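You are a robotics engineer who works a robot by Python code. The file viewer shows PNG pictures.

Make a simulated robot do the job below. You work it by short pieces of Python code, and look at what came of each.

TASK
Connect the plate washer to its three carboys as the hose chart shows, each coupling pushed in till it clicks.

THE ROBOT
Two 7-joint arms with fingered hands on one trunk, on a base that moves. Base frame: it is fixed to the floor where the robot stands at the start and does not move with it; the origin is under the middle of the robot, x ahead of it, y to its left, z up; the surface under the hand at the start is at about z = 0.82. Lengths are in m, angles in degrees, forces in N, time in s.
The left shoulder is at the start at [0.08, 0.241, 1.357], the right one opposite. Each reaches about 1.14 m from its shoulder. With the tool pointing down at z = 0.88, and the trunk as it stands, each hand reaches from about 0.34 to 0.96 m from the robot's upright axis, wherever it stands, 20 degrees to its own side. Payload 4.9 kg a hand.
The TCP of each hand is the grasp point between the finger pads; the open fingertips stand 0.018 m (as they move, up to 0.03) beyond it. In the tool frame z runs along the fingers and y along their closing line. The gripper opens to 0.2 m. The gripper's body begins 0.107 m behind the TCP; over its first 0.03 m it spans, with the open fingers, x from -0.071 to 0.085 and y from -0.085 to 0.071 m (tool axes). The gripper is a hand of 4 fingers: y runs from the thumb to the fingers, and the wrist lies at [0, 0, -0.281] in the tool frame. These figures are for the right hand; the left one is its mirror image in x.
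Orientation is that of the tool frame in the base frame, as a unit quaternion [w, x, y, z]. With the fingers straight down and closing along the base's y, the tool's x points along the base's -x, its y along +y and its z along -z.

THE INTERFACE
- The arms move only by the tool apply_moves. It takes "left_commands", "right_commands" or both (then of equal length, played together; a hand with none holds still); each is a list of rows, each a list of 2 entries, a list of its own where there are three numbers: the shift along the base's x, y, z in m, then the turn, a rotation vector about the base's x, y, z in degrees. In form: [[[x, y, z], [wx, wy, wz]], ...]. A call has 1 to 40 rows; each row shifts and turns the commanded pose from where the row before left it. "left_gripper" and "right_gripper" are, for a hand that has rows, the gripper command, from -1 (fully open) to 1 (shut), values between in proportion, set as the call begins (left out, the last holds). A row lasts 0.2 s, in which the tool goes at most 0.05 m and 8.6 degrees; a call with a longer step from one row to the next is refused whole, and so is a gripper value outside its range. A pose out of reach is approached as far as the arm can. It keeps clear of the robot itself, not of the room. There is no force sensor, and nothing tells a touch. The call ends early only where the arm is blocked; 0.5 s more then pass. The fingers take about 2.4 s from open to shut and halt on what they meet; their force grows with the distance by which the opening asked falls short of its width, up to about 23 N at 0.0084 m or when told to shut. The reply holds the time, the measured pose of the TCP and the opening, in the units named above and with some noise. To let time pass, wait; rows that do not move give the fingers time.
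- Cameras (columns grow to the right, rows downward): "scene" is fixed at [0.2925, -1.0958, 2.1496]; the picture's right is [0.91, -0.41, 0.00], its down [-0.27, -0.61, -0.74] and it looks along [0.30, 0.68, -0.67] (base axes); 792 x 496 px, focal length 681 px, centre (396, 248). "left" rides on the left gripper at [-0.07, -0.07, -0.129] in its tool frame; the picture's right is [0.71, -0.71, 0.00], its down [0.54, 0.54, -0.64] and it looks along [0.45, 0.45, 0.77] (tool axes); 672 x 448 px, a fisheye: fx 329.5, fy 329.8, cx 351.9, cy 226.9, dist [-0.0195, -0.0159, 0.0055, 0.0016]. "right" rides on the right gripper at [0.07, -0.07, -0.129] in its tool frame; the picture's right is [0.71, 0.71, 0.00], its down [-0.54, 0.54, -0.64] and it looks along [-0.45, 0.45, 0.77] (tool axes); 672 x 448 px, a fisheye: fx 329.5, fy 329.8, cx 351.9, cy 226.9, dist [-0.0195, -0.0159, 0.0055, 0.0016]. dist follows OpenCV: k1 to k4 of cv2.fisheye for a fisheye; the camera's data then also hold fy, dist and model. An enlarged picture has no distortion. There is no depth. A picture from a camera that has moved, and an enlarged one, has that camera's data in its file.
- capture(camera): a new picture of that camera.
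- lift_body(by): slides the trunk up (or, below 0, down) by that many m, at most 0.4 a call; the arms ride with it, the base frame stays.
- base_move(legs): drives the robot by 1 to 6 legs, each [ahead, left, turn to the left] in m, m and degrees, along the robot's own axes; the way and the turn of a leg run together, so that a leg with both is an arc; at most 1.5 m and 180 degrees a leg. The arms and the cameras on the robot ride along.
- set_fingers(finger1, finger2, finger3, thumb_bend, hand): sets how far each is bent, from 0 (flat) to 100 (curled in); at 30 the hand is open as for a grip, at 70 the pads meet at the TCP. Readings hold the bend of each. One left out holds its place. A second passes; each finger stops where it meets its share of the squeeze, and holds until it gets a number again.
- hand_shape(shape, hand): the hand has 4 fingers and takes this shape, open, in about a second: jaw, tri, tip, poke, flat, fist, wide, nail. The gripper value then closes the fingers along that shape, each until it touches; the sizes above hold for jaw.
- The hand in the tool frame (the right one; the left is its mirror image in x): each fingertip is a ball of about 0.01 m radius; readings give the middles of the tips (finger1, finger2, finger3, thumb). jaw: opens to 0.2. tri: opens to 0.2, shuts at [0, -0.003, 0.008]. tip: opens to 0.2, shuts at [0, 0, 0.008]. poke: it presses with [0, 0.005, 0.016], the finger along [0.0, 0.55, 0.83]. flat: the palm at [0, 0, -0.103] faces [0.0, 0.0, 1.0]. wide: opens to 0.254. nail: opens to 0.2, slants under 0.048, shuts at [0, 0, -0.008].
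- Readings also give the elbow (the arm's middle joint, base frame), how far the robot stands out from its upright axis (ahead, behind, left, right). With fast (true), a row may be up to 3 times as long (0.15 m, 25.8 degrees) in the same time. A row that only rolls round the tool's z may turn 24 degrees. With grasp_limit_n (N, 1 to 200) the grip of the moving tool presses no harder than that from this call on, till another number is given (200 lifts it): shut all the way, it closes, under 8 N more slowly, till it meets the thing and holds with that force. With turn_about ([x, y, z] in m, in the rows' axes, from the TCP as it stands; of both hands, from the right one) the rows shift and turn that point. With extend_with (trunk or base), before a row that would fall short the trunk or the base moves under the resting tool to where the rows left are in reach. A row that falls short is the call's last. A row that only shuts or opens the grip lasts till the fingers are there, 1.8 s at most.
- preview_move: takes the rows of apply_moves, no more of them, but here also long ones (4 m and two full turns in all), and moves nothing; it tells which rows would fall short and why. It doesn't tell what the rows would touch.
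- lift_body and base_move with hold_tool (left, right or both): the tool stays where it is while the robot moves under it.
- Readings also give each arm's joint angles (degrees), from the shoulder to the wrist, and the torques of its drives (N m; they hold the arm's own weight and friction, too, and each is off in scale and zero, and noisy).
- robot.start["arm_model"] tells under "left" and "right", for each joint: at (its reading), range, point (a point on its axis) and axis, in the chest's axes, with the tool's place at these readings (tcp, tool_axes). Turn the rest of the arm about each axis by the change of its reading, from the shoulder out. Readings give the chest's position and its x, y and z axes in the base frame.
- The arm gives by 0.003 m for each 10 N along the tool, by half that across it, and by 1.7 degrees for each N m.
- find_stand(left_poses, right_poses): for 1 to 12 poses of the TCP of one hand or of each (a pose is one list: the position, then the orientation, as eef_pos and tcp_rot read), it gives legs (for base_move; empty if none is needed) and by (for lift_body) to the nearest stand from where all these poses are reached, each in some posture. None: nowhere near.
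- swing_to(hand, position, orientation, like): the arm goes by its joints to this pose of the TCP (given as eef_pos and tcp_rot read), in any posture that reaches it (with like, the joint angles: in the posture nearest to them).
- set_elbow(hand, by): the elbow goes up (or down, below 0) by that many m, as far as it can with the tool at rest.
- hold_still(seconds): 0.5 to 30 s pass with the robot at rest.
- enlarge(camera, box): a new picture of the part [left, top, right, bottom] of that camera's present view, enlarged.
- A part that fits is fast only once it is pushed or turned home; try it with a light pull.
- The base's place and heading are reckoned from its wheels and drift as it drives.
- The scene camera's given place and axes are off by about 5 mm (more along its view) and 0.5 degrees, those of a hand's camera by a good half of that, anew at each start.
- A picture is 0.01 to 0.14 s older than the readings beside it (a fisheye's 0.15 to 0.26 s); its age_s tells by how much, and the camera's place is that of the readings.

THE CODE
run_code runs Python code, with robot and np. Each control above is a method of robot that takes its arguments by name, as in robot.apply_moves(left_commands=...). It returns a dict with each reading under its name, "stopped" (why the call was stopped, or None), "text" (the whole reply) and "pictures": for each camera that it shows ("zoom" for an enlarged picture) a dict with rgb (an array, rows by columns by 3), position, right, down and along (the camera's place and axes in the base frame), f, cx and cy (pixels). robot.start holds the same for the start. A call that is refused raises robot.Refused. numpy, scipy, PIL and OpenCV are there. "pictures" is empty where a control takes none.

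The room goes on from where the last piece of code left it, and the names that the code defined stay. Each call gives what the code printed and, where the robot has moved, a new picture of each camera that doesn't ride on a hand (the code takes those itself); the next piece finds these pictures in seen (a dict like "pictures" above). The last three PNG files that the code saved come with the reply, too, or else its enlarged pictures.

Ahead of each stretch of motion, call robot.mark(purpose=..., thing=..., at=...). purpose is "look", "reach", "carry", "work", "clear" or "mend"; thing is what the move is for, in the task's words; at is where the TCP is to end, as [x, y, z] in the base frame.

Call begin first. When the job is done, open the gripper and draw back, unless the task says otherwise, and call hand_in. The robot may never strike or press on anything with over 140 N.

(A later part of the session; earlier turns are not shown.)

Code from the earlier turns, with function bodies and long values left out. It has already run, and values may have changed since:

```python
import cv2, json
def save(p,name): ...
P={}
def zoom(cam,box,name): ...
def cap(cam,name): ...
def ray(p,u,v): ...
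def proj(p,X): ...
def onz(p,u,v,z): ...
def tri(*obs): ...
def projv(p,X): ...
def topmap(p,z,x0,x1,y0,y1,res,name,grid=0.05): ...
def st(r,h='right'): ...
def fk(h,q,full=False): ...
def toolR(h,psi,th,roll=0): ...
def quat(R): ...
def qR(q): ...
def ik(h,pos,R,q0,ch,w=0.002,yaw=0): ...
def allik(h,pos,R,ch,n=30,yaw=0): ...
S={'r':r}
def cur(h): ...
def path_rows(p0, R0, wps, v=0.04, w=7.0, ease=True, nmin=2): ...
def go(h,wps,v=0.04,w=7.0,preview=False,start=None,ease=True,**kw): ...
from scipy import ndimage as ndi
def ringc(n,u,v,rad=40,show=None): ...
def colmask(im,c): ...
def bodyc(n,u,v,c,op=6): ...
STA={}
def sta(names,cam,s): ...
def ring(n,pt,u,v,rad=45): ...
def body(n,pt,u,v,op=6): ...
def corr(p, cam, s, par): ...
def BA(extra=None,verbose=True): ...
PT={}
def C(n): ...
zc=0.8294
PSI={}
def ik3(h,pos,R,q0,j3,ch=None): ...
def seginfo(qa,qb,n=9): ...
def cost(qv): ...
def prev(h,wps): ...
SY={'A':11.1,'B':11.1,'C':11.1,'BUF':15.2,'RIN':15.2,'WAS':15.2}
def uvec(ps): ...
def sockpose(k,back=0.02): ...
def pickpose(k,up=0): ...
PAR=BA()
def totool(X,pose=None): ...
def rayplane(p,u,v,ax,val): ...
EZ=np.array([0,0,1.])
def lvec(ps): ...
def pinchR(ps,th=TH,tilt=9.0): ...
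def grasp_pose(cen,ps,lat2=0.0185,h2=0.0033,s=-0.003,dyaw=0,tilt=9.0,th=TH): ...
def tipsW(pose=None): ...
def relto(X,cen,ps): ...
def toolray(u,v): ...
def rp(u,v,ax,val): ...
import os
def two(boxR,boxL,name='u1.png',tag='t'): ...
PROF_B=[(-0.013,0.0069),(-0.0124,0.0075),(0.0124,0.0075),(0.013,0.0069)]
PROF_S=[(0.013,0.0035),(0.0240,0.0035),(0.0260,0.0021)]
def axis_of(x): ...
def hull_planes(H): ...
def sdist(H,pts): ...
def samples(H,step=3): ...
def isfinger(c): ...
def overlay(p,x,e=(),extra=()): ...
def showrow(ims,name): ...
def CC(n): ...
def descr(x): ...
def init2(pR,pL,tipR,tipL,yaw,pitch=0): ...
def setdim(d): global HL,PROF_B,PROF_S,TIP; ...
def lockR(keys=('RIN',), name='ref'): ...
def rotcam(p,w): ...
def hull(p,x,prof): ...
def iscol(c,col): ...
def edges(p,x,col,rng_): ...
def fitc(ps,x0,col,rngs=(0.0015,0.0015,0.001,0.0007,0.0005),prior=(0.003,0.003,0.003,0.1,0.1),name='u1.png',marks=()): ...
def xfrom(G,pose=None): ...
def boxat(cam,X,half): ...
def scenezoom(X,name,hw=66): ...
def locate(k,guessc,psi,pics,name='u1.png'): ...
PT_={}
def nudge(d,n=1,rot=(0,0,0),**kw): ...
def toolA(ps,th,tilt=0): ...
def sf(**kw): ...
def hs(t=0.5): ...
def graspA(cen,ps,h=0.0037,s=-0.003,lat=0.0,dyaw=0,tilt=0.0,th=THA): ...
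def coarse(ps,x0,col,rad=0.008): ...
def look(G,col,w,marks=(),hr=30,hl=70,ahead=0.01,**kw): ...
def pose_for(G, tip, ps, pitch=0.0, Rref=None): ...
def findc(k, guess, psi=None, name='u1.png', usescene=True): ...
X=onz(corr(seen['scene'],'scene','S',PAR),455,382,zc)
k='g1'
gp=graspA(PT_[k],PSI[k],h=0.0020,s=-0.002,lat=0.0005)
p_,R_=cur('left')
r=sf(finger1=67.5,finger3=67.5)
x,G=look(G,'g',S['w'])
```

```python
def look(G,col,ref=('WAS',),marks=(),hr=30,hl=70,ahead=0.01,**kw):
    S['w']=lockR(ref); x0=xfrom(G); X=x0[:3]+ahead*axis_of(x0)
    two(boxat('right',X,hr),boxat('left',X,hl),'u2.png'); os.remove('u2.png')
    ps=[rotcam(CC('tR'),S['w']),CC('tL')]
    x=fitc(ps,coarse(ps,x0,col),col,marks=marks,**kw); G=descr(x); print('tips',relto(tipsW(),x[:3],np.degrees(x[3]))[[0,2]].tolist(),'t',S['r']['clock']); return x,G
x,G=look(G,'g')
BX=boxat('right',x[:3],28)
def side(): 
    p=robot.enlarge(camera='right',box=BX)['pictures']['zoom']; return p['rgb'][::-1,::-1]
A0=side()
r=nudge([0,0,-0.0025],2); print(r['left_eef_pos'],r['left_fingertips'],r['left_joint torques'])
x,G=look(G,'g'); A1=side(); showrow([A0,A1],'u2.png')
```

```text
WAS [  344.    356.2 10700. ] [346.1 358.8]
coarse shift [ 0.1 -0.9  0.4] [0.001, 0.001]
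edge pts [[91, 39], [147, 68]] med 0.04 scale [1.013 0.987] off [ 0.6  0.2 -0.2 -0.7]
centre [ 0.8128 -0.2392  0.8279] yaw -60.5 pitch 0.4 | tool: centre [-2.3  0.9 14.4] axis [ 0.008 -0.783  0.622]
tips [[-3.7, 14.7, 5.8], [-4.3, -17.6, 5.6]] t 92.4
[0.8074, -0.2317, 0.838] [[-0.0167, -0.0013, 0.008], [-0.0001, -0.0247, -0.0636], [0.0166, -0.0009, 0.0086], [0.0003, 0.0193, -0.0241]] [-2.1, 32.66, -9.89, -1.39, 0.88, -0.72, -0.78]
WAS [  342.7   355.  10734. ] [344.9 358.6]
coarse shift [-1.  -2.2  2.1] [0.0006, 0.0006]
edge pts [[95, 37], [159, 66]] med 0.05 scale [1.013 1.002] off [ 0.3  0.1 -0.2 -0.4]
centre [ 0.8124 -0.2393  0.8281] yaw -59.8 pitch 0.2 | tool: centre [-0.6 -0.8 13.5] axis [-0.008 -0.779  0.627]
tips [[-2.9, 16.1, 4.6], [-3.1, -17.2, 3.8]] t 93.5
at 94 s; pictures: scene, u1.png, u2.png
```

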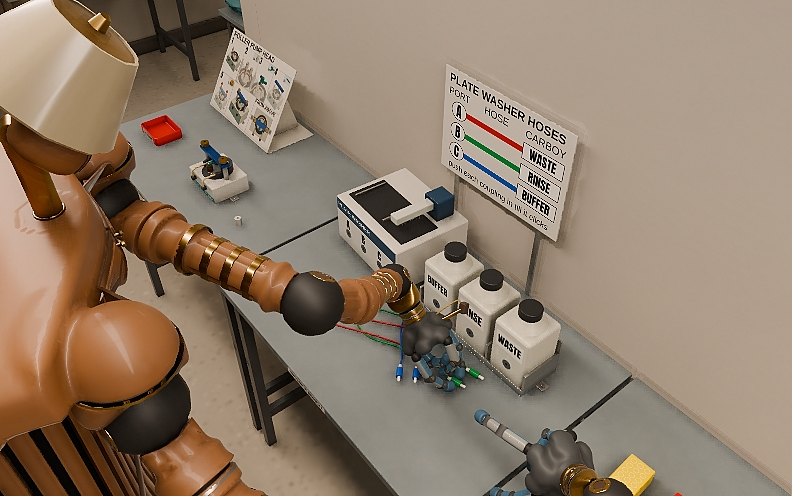

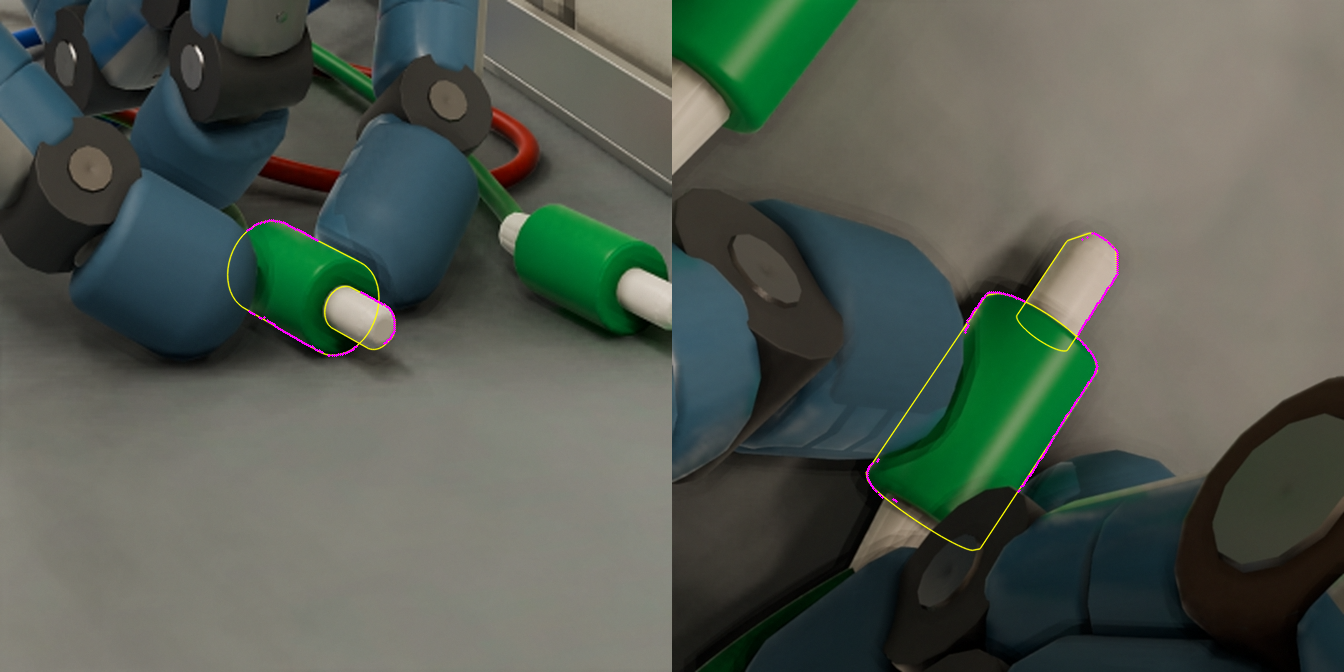

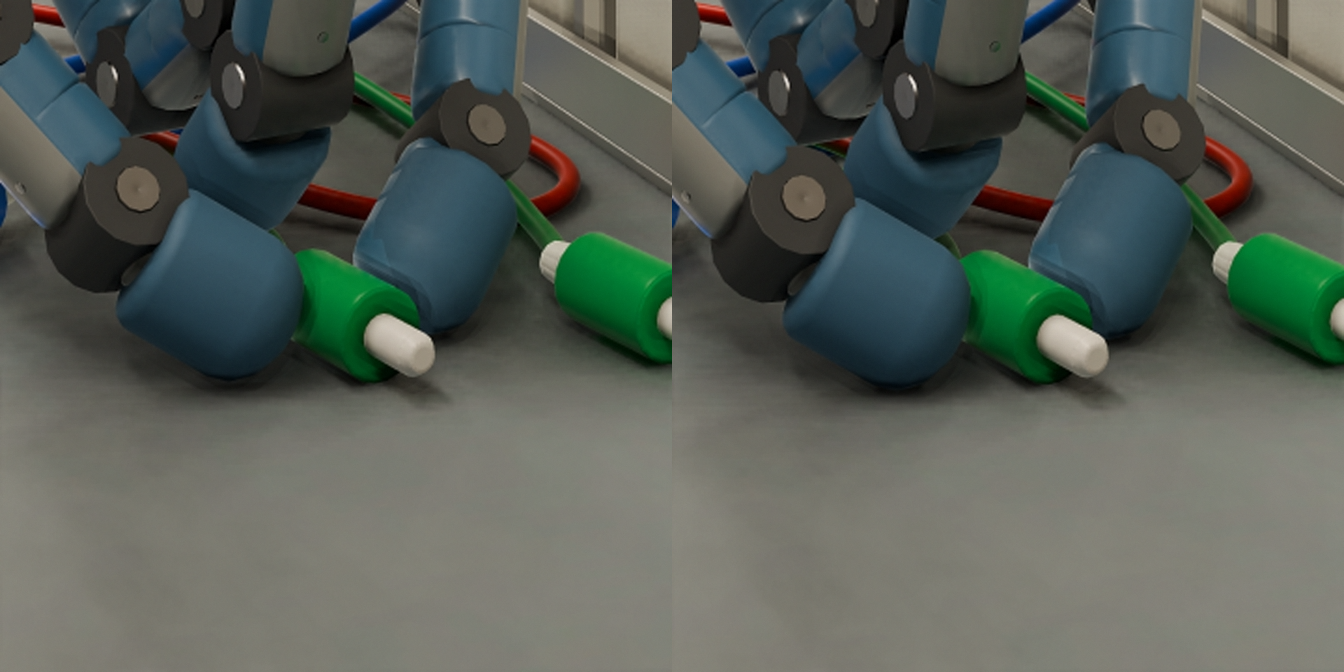

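```python
robot.mark(purpose='carry',thing='green hose coupling to port B',at=(PT['B']-0.03*uvec(11.1)).tolist())
p0,R0_=cur('left')
r=go('left',[(p0+[0,0,0.024],R0_)],v=0.008); st(r,'left')
x,G1=look(G,'g'); BX=boxat('right',x[:3],28); A0=side(); B0=P['tL']['rgb']; BL=boxat('left',x[:3]+0.01*axis_of(x),70)
B0=robot.enlarge(camera='left',box=BL)['pictures']['zoom']['rgb']
r=hs(1.0); x,G2=look(G1,'g'); A1=side(); B1=robot.enlarge(camera='left',box=BL)['pictures']['zoom']['rgb']
showrow([A0,A1],'u2.png'); showrow([B0,B1],'u3.png')
```

```text
t 95.2 stop None pos [0.8075, -0.2326, 0.8594] q [0.086, -0.242, 0.911, -0.322] open 0.0276 bend [67.0, 100.0, 67.0, 85.0]
 tips [[-0.0178, 0.0005, 0.0081], [-0.0001, -0.0247, -0.0636], [0.0165, -0.0003, 0.0083], [0.0001, 0.0195, -0.0251]] J [-54.3, 89.0, 126.4, 100.6, -42.8, -73.9, 52.7]
WAS [  343.8   356.2 10706. ] [346.1 358.7]
coarse shift [-1.7  3.4 -8.9] [0.0057, 0.0057]
edge pts [[7, 0], [10, 10]] med 0.07 scale [1.002 1.   ] off [ 0.1  0.  -0.  -0.1]
centre [ 0.8111 -0.238   0.8416] yaw -58.4 pitch 0.3 | tool: centre [-0.4  6.1 17.9] axis [-0.032 -0.781  0.624]
tips [[-1.3, 17.4, 11.2], [-1.6, -16.9, 11.5]] t 95.2
96.2 [67.0, 100.0, 67.0, 85.0] [[-0.0178, 0.0005, 0.0081], [-0.0001, -0.0247, -0.0636], [0.0165, -0.0003, 0.0083], [0.0001, 0.0195, -0.0251]]
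WAS [  344.2   356.6 10703. ] [346.1 358.9]
coarse shift [ 0.7 -1.5 -7.4] [0.0025, 0.0025]
edge pts [[69, 15], [152, 61]] med 0.04 scale [0.994 0.979] off [ 0.1  0.  -0.1 -0.1]
centre [ 0.8121 -0.2394  0.8296] yaw -56.7 pitch 7.4 | tool: centre [-0.3 12.2 28.3] axis [-0.06  -0.851  0.522]
tips [[-2.5, 17.7, 23.1], [-3.9, -16.6, 23.4]] t 96.2
at 96 s; pictures: scene, u1.png, u2.png, u3.png
```

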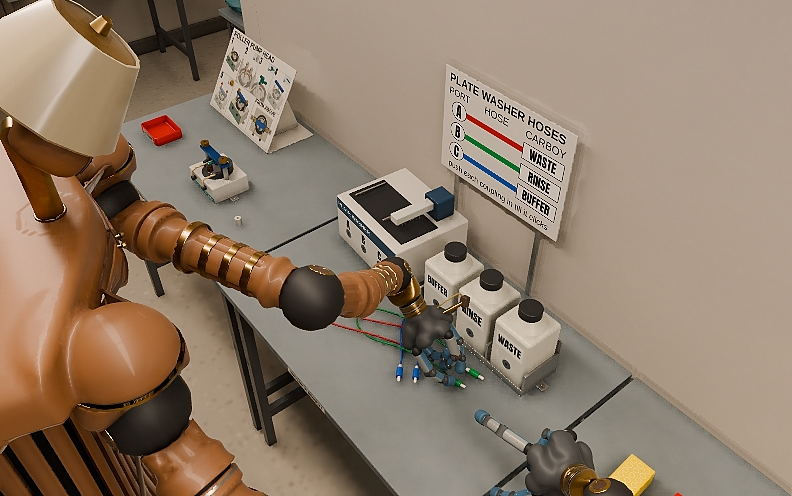

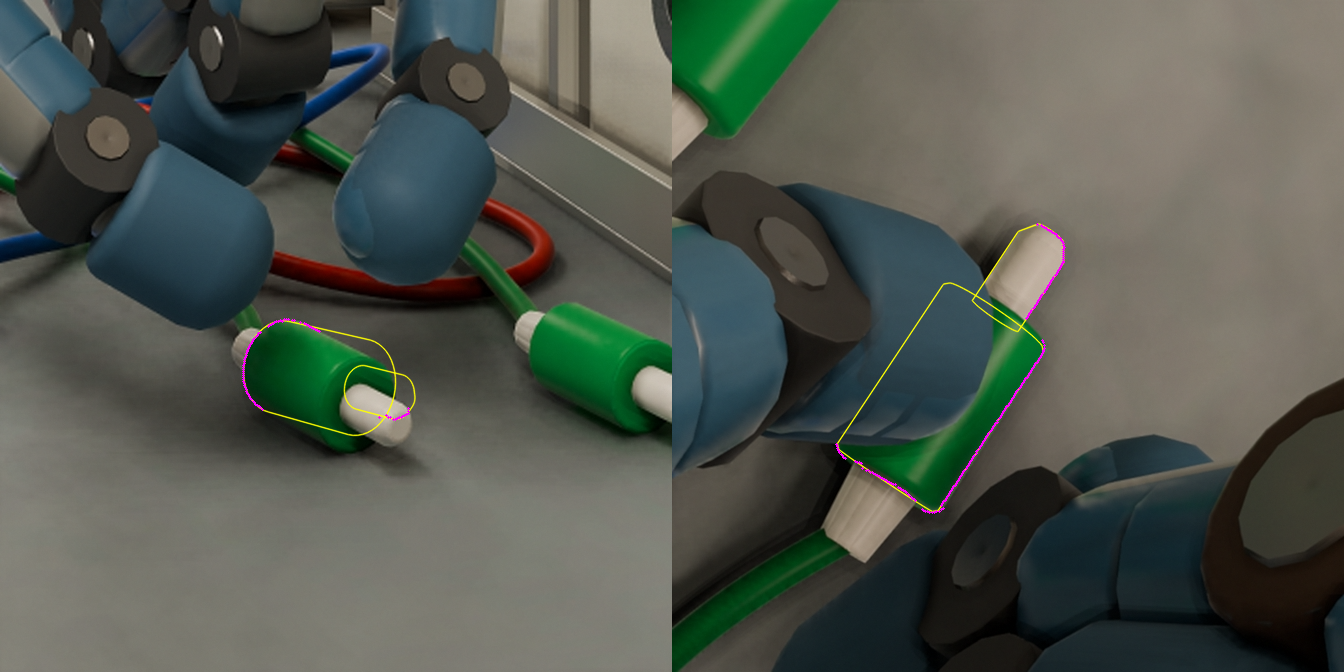

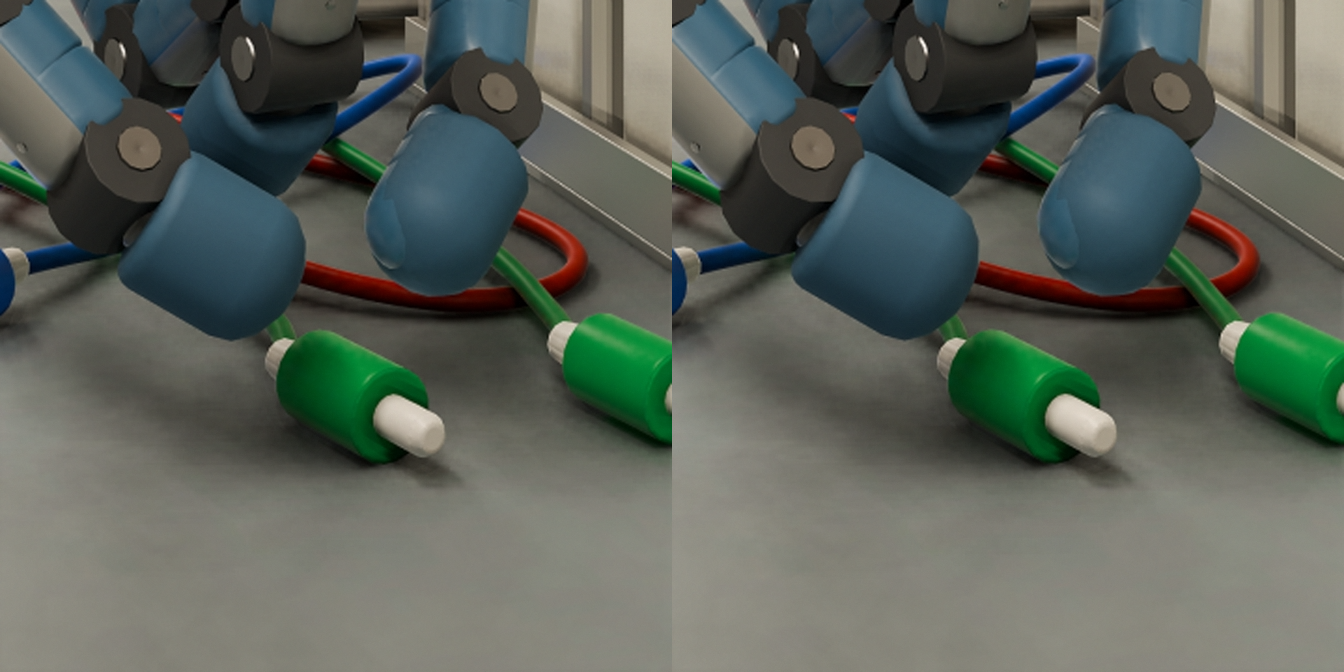

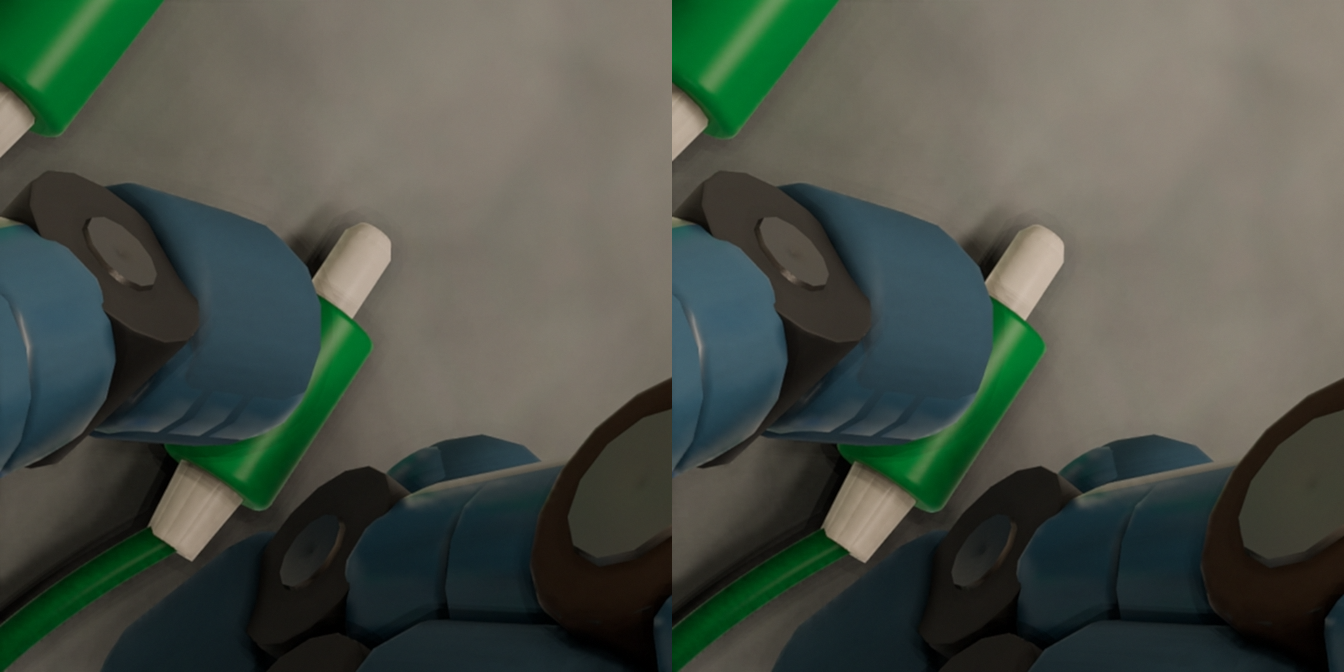

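```python
THA=43
robot.mark(purpose='mend',thing='green hose coupling (pick up again)',at=[0.807,-0.232,0.838])
r=sf(finger1=66,finger3=66)
S['w']=lockR(('WAS',)); X=np.array([0.812,-0.2394,zc]); two(boxat('right',X,30),boxat('left',X,70),'u2.png'); os.remove('u2.png')
locate('g1',X,-60,[rotcam(CC('tR'),S['w']),CC('tL')],'u0.png')
k='g1'; gp=graspA(PT_[k],PSI[k],h=0.0015,s=-0.002,th=THA)
r=go('left',[(gp[0]+0.012*EZ,gp[1]),gp],v=0.008,w=3); st(r,'left'); print(gp[0],relto(tipsW(),PT_[k],PSI[k]),r['left_joint torques'])
r=sf(finger1=68,finger3=68); print(r['left_eef_pos'],r['left_joint torques'])
def Gof(k):
    p_,R_=cur('left'); return (R_.T@(PT_[k]-p_),R_.T@uvec(PSI[k]))
x,G=look(Gof(k),'g')
```

```text
97.2 [66.0, 100.0, 66.0, 86.0] [[-0.0191, 0.0001, 0.0076], [-0.0001, -0.0247, -0.0636], [0.0191, -0.0006, 0.0079], [0.0001, 0.02, -0.0235]]
WAS [  344.2   356.6 10692. ] [346.1 358.9]
edge pts [[175, 37], [157, 63]] med 0.02 scale [1.015 0.986] off [ 0.1 -0.1 -0.1 -0.1]
g1 [ 0.8123 -0.2405  0.8286] [-59.7586   0.4617]
t 98.6 stop None pos [0.8072, -0.2337, 0.8375] q [0.099, -0.244, 0.897, -0.355] open 0.0274 bend [66.0, 100.0, 66.0, 86.0]
 tips [[-0.0204, -0.0015, 0.0085], [-0.0001, -0.0247, -0.0636], [0.0191, -0.0011, 0.0082], [0.0002, 0.0198, -0.0229]] J [-52.6, 86.4, 129.1, 99.1, -36.8, -75.8, 49.1]
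[ 0.8086 -0.2341  0.8358] [[ -1.6  19.5   3.9]
 [-34.   -1.3  72.2]
 [ -1.9 -20.    3.6]
 [-38.5  -1.4  12. ]] [-2.41, 33.3, -9.95, -1.36, 1.16, -0.9, -0.75]
99.9 [68.0, 100.0, 67.0, 87.0] [[-0.0153, -0.0012, 0.0084], [0.0002, -0.0233, -0.0627], [0.016, -0.0013, 0.0098], [0.0002, 0.0198, -0.0229]]
[0.8073, -0.2342, 0.8373] [-2.89, 31.81, -9.01, -1.7, 0.97, -0.95, -0.77]
WAS [  343.3   356.7 10720. ] [346.6 360.1]
coarse shift [ 1.2 -1.4 -0.2] [0.0014, 0.0014]
edge pts [[78, 39], [105, 64]] med 0.04 scale [1.014 0.986] off [ 0.9  0.2 -0.4 -0.9]
centre [ 0.8131 -0.2405  0.8278] yaw -60.2 pitch 0.5 | tool: centre [-1.8  0.4 12.7] axis [ 0.012 -0.735  0.678]
tips [[-1.9, 13.5, 4.3], [-0.5, -17.8, 3.2]] t 99.9
at 100 s; pictures: scene, u0.png, u1.png
```

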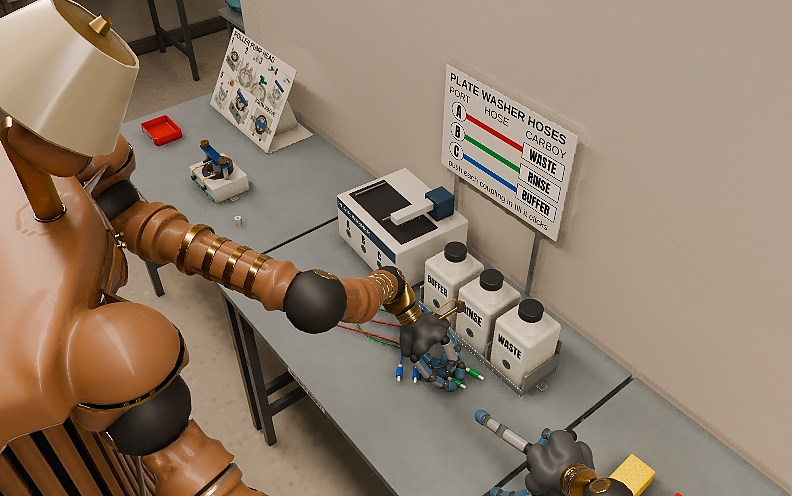

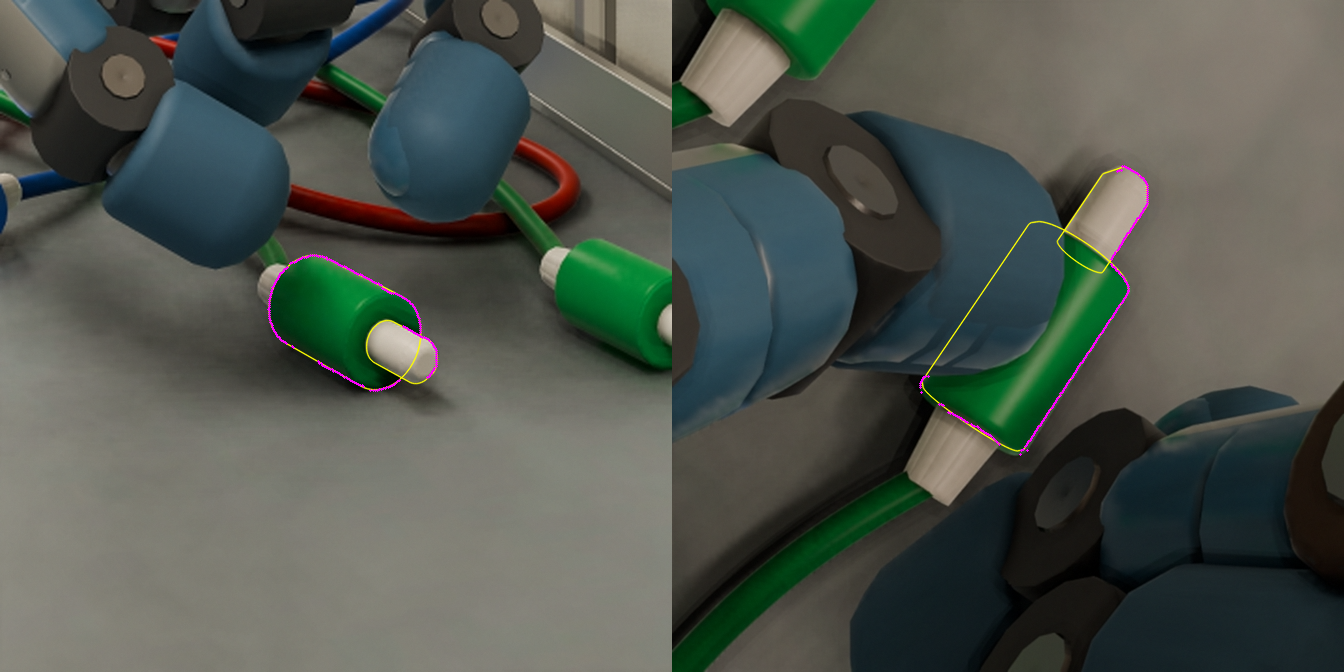

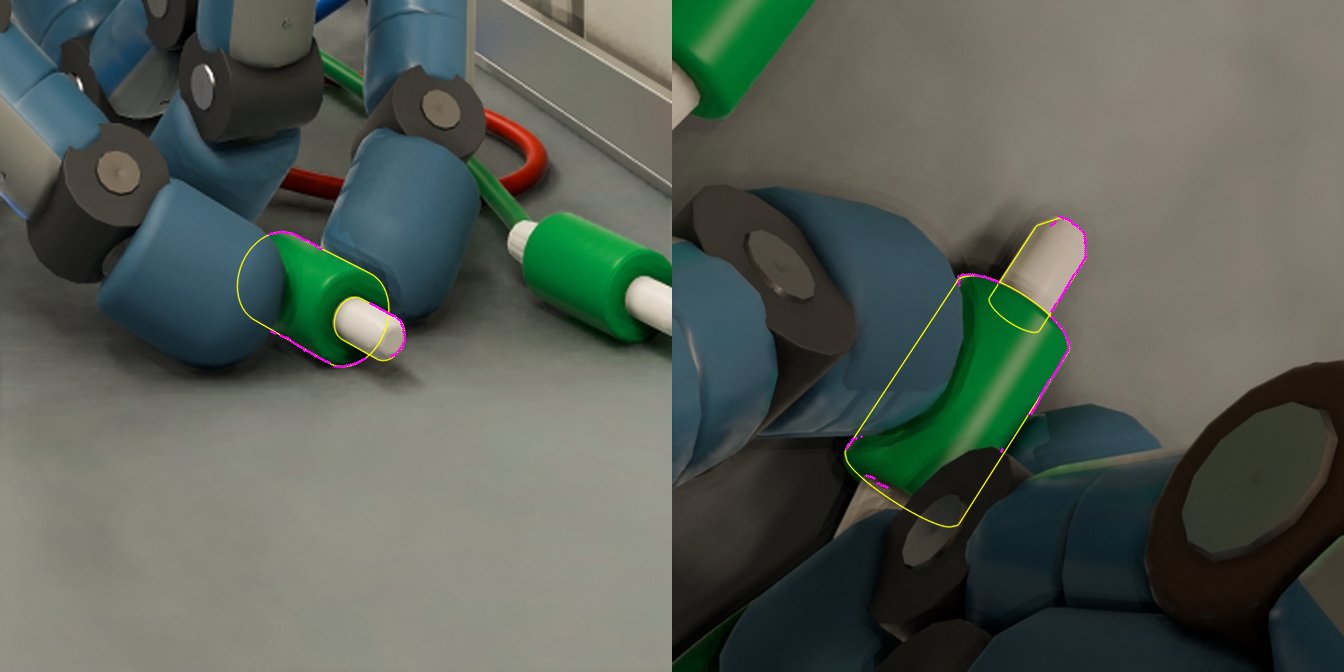

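```python
robot.mark(purpose='carry',thing='green hose coupling to port B',at=(PT['B']-0.03*uvec(11.1)).tolist())
p0,R0_=cur('left')
r=go('left',[(p0+[0,0,0.022],R0_)],v=0.011); st(r,'left')
x,G1=look(G,'g'); BX=boxat('right',x[:3],28); A0=side(); BL=boxat('left',x[:3]+0.01*axis_of(x),70)
B0=robot.enlarge(camera='left',box=BL)['pictures']['zoom']['rgb']
r=hs(1.0); x,G2=look(G1,'g'); A1=side(); B1=robot.enlarge(camera='left',box=BL)['pictures']['zoom']['rgb']
showrow([A0,A1],'u2.png'); showrow([B0,B1],'u3.png')
```

```text
t 101.4 stop None pos [0.8096, -0.2335, 0.8589] q [0.096, -0.244, 0.898, -0.355] open 0.0251 bend [67.0, 100.0, 69.0, 86.0]
 tips [[-0.0159, -0.0004, 0.0076], [0.0, -0.0245, -0.0639], [0.0135, 0.0, 0.0082], [-0.0007, 0.0197, -0.0221]] J [-53.3, 88.2, 127.8, 101.1, -38.1, -76.7, 49.8]
WAS [  343.7   356.3 10704. ] [345.9 358.9]
coarse shift [-2.1 -0.9 -0.2] [0.0008, 0.0008]
edge pts [[80, 35], [109, 69]] med 0.04 scale [1.005 0.989] off [ 0.6  0.1 -0.2 -0.6]
centre [ 0.8129 -0.24    0.8486] yaw -59.3 pitch 2.3 | tool: centre [ 0.5  1.7 12.5] axis [-0.005 -0.757  0.654]
tips [[-1.7, 16.4, 5.0], [-1.7, -13.0, 4.3]] t 101.4
102.4 [67.0, 100.0, 69.0, 86.0] [[-0.0159, -0.0004, 0.0076], [0.0, -0.0245, -0.0639], [0.0135, 0.0, 0.0082], [-0.0007, 0.0197, -0.0221]]
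WAS [  344.1   356.5 10715. ] [345.9 358.8]
coarse shift [ 0.2 -0.3  0.4] [0.0006, 0.0006]
edge pts [[77, 37], [108, 66]] med 0.03 scale [1.005 0.992] off [ 0.4  0.1 -0.2 -0.5]
centre [ 0.8133 -0.2399  0.8489] yaw -59.3 pitch 2.3 | tool: centre [ 0.3  1.6 12.3] axis [-0.006 -0.757  0.654]
tips [[-1.7, 16.3, 4.8], [-1.7, -13.1, 4.1]] t 102.4
at 102 s; pictures: scene, u1.png, u2.png, u3.png
```

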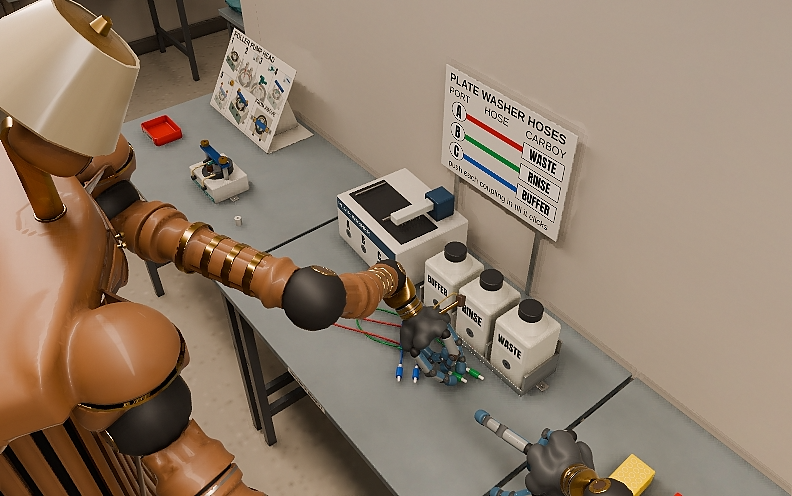

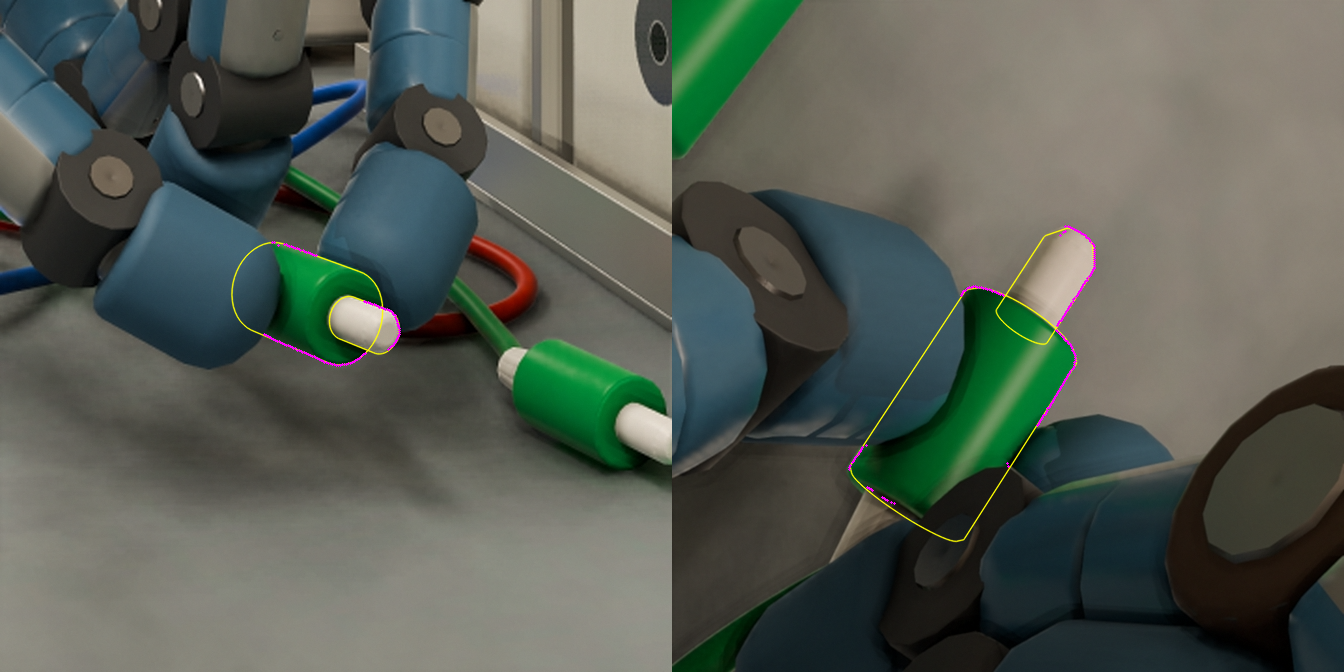

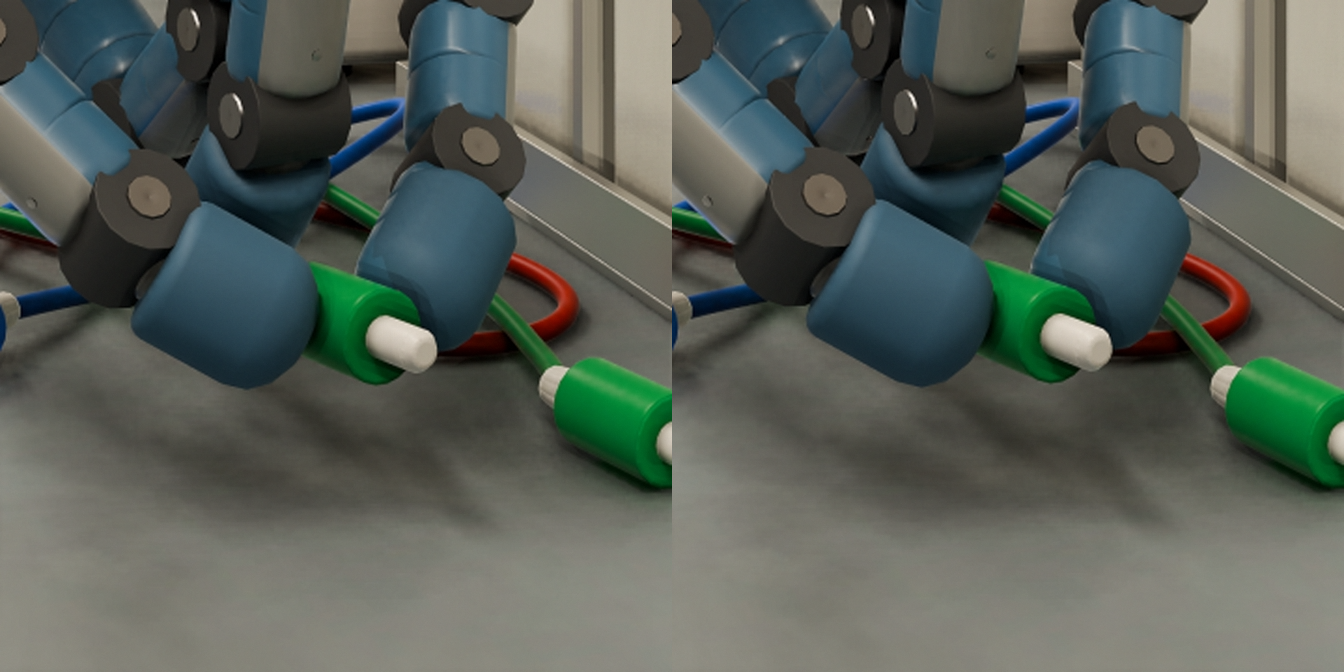

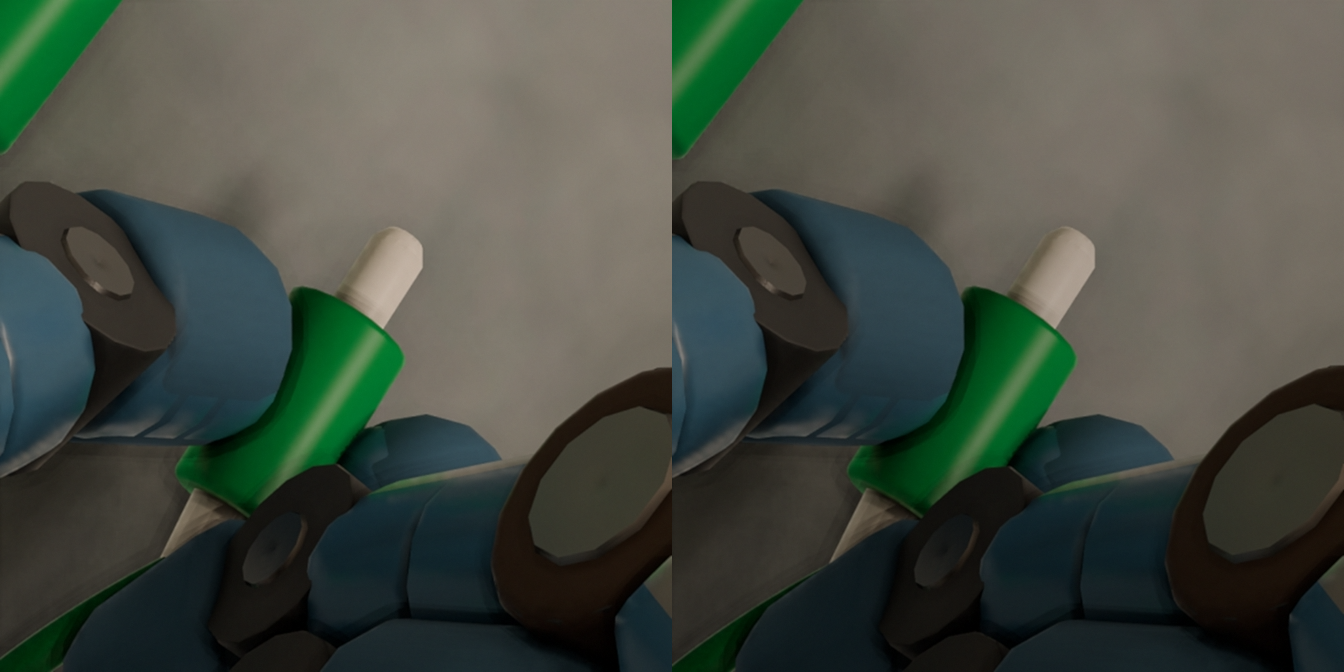

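```python
G=G2
def standoff(G,k,d,**kw): return pose_for(G,PT[k]-d*uvec(SY[k]),SY[k],**kw)
so=standoff(G,'B',0.014); print(so[0])
wps=[(np.array([0.785,-0.17,0.888]),toolA(-32,THA)),(np.array([0.75,-0.05,0.892]),toolA(0,THA)),(np.array([0.705,0.11,0.890]),toolA(9,THA)),so]
r=go('left',wps,v=0.03,w=5); st(r,'left')
cap('right','t1'); cap('left','t2'); showrow([P['t1']['rgb'][::-1,::-1],P['t2']['rgb']],'u2.png'); os.remove('t1.png'); os.remove('t2.png')
x,G=look(G,'g',ref=('WAS','RIN','BUF'),hr=25,marks=[PT['B']])
```

```text
[0.7181 0.2262 0.8868]
t 108.4 stop None pos [0.7159, 0.2246, 0.8881] q [-0.271, 0.718, -0.601, 0.222] open 0.0247 bend [68.0, 100.0, 68.0, 85.0]
 tips [[-0.0145, -0.0008, 0.0081], [0.0, -0.0245, -0.0639], [0.0151, 0.0, 0.0081], [0.0, 0.0196, -0.0227]] J [-33.0, 84.4, 126.7, 126.3, -17.7, -72.2, 71.8]
WAS [  343.9   356.5 10718. ] [346.1 358.8]
RIN [ 340.1  350.5 5095. ] [342.5 354.6]
BUF [ 329.1  348.2 2792. ] [331.8 352.9]
coarse shift [-2.7 12.6  3.3] [0.0007, 0.0007]
edge pts [[0, 13], [0, 0]] med 0.06 scale [1. 1.] off [0. 0. 0. 0.]
centre [0.719  0.2383 0.883 ] yaw 11.0 pitch 2.0 | tool: centre [-12.9  -0.8   7.5] axis [-0.012 -0.777  0.629]
tips [[0.4, 1.6, -0.4], [-0.5, -28.0, -1.1]] t 108.4
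at 108 s; pictures: scene, u1.png
```

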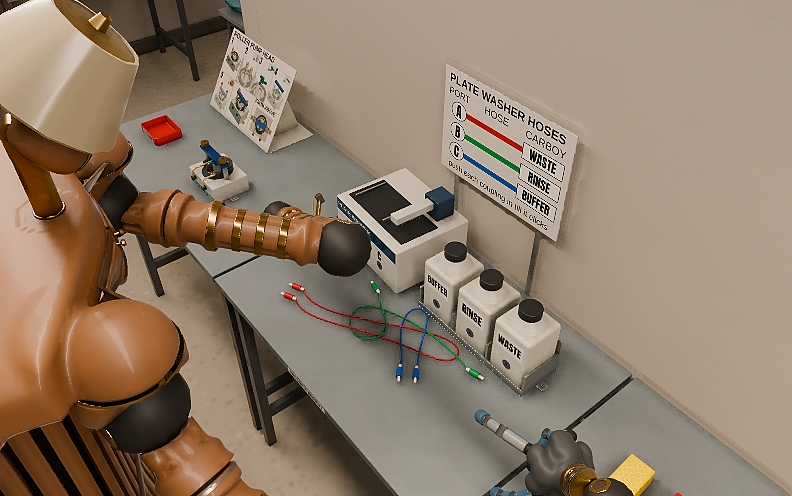

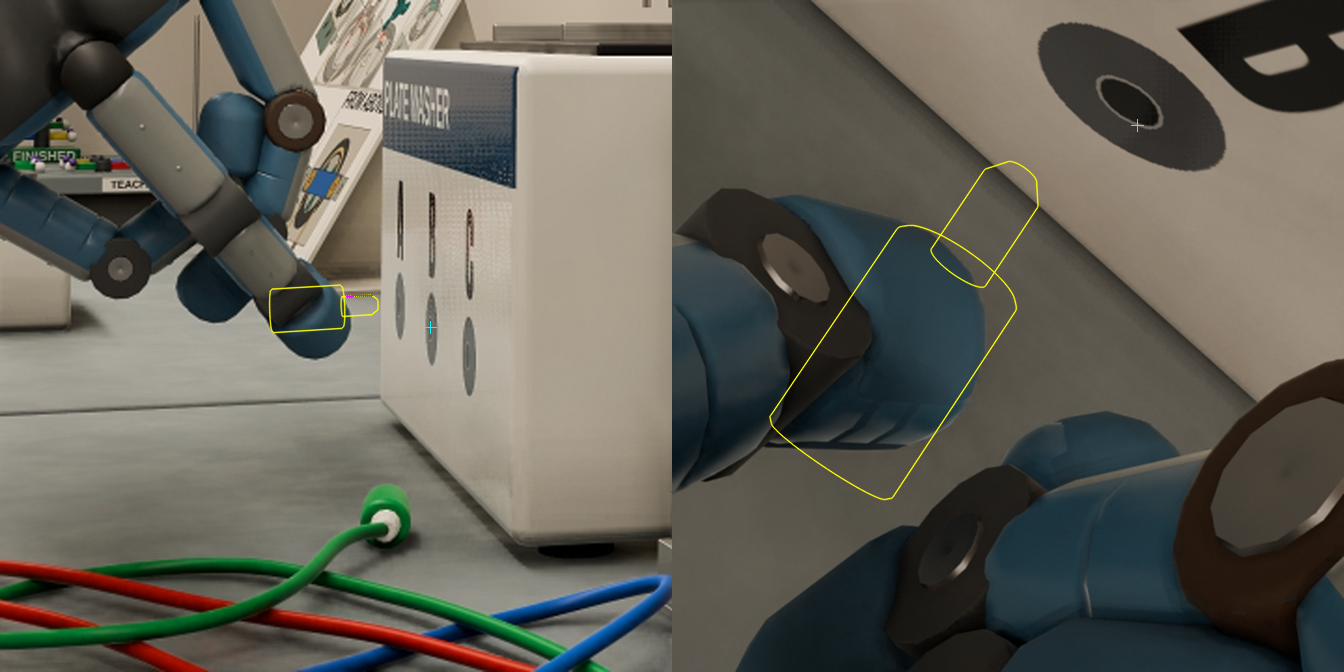

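```python
zoom('scene',[325,262,465,350],'t1')
zoom('scene',[270,230,510,400],'t2'); topmap(corr(P['t2'],'scene','S',PAR),0.825,0.48,0.98,-0.33,0.33,0.0006,'m1.png')
os.remove('t2.png')
X=onz(corr(seen['scene'],'scene','S',PAR),375,287,zc); print(X)
findc('g1',X)
```

```text
[0.7535 0.1272 0.8294]
edge pts [[86, 5], [76, 13]] med 0.02 scale [0.995 0.991] off [-0.2  0.1 -0.2  0.2]
g1 [0.7539 0.1262 0.8292] [-87.5293  -0.0814]
at 108 s; pictures: t1.png, m1.png, u1.png
```

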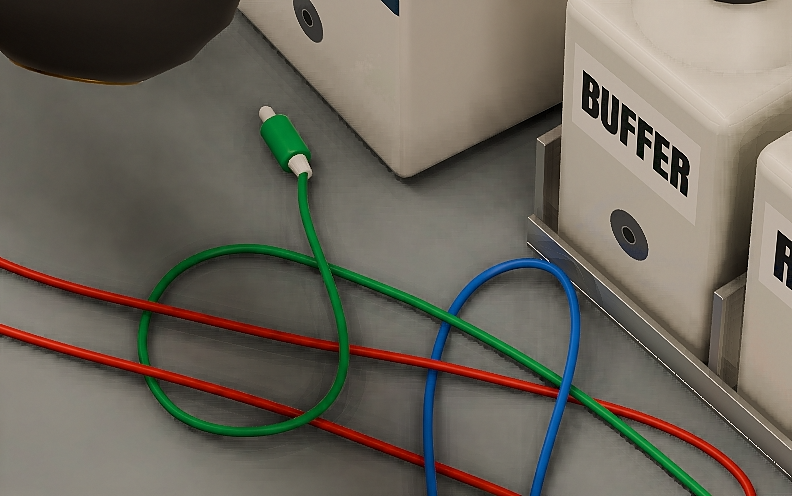

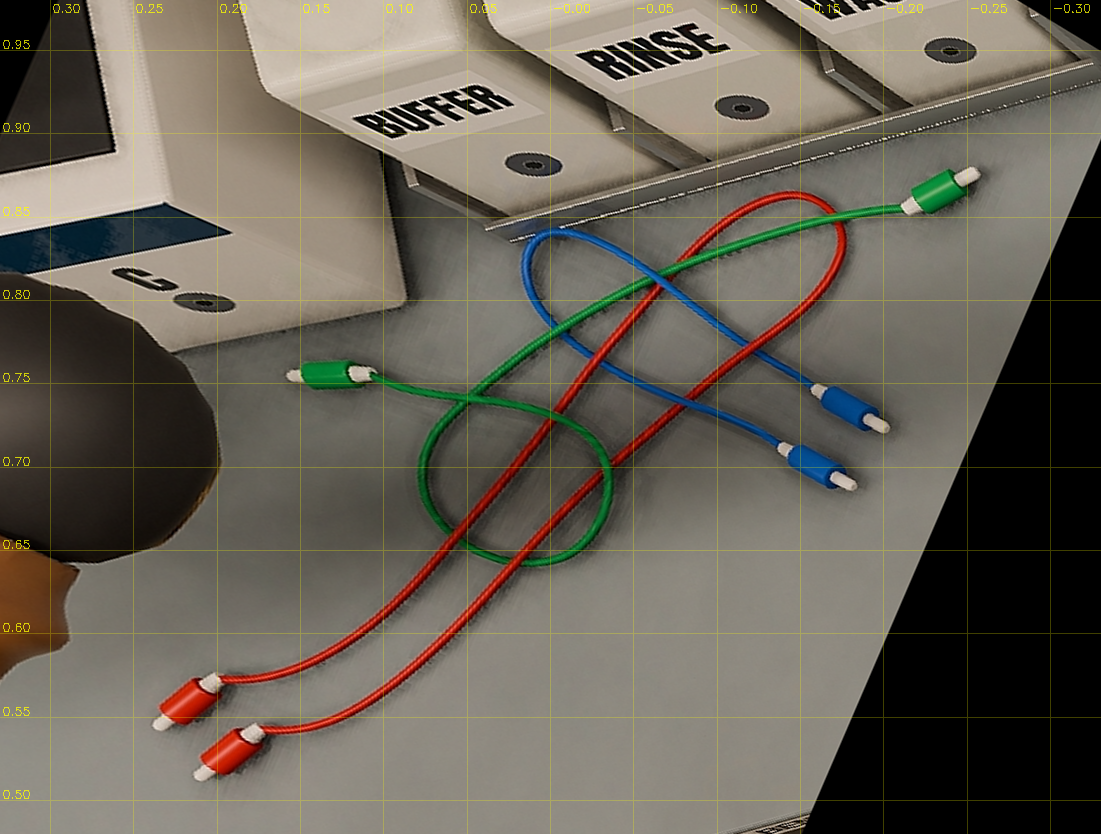

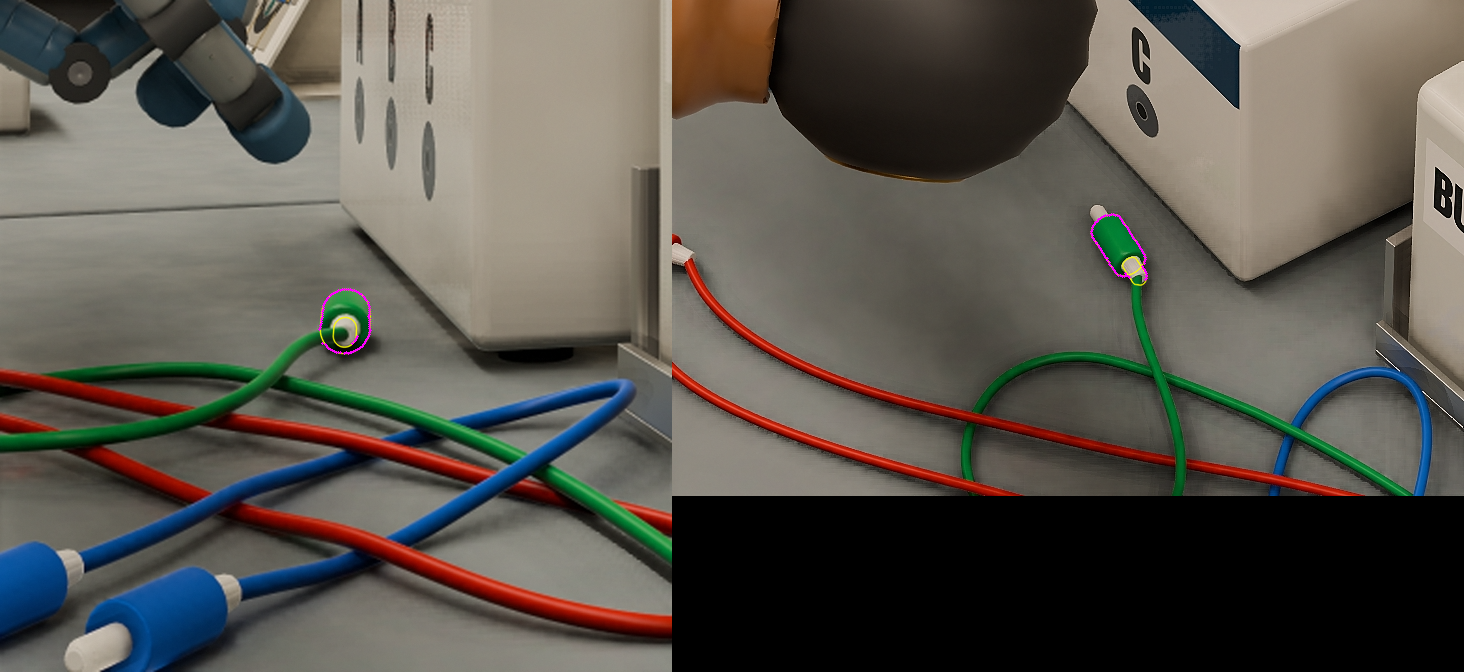

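```python
PSI['g1']=92.5; k='g1'
robot.mark(purpose='mend',thing='green hose coupling (turn it and pick it up again)',at=[0.735,0.12,0.84])
r=sf(finger1=64,finger3=64)
cen=PT_[k]+[0.0,-0.001,0]
g0=graspA(cen,52,h=0.004,s=0,th=41); T=tipsW(g0); nW=uvec(11.1); print(relto(T,PT_[k],PSI[k]),'wall gap',(PT['B']-T)@nW)
r=go('left',[(g0[0]+[-0.008,0.012,0.04],g0[1]),(g0[0]+[0,0,0.016],g0[1]),g0],v=0.018); st(r,'left'); print(relto(tipsW(),PT_[k],PSI[k]),(PT['B']-tipsW())@nW)
two(boxat('right',PT_[k],30),boxat('left',PT_[k],90),'u2.png')
```

```text
109.7 [64.0, 100.0, 64.0, 85.0] [[-0.0251, 0.0006, 0.0082], [0.0, -0.0245, -0.0639], [0.0247, -0.0002, 0.0082], [-0.0007, 0.0189, -0.0222]]
[[ 15.2  19.3   3.3]
 [-22.7  18.6  74.2]
 [-16.7 -19.    3.8]
 [-26.4  22.6  14.2]] wall gap [0.0475 0.0525 0.0144 0.057 ]
t 112.4 stop None pos [0.7511, 0.1227, 0.839] q [-0.33, 0.886, -0.305, 0.114] open 0.0286 bend [64.0, 100.0, 64.0, 85.0]
 tips [[-0.0251, -0.0013, 0.0078], [-0.0005, -0.024, -0.0644], [0.0235, 0.0, 0.0083], [-0.0007, 0.0189, -0.0222]] J [-46.3, 94.1, 139.2, 111.5, 0.5, -13.3, 93.3]
[[ 17.6  18.1   4.8]
 [-21.2  18.9  74.2]
 [-14.5 -18.5   3.6]
 [-24.8  22.2  14.2]] [0.046  0.0526 0.0146 0.0564]
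at 112 s; pictures: scene, u2.png
```

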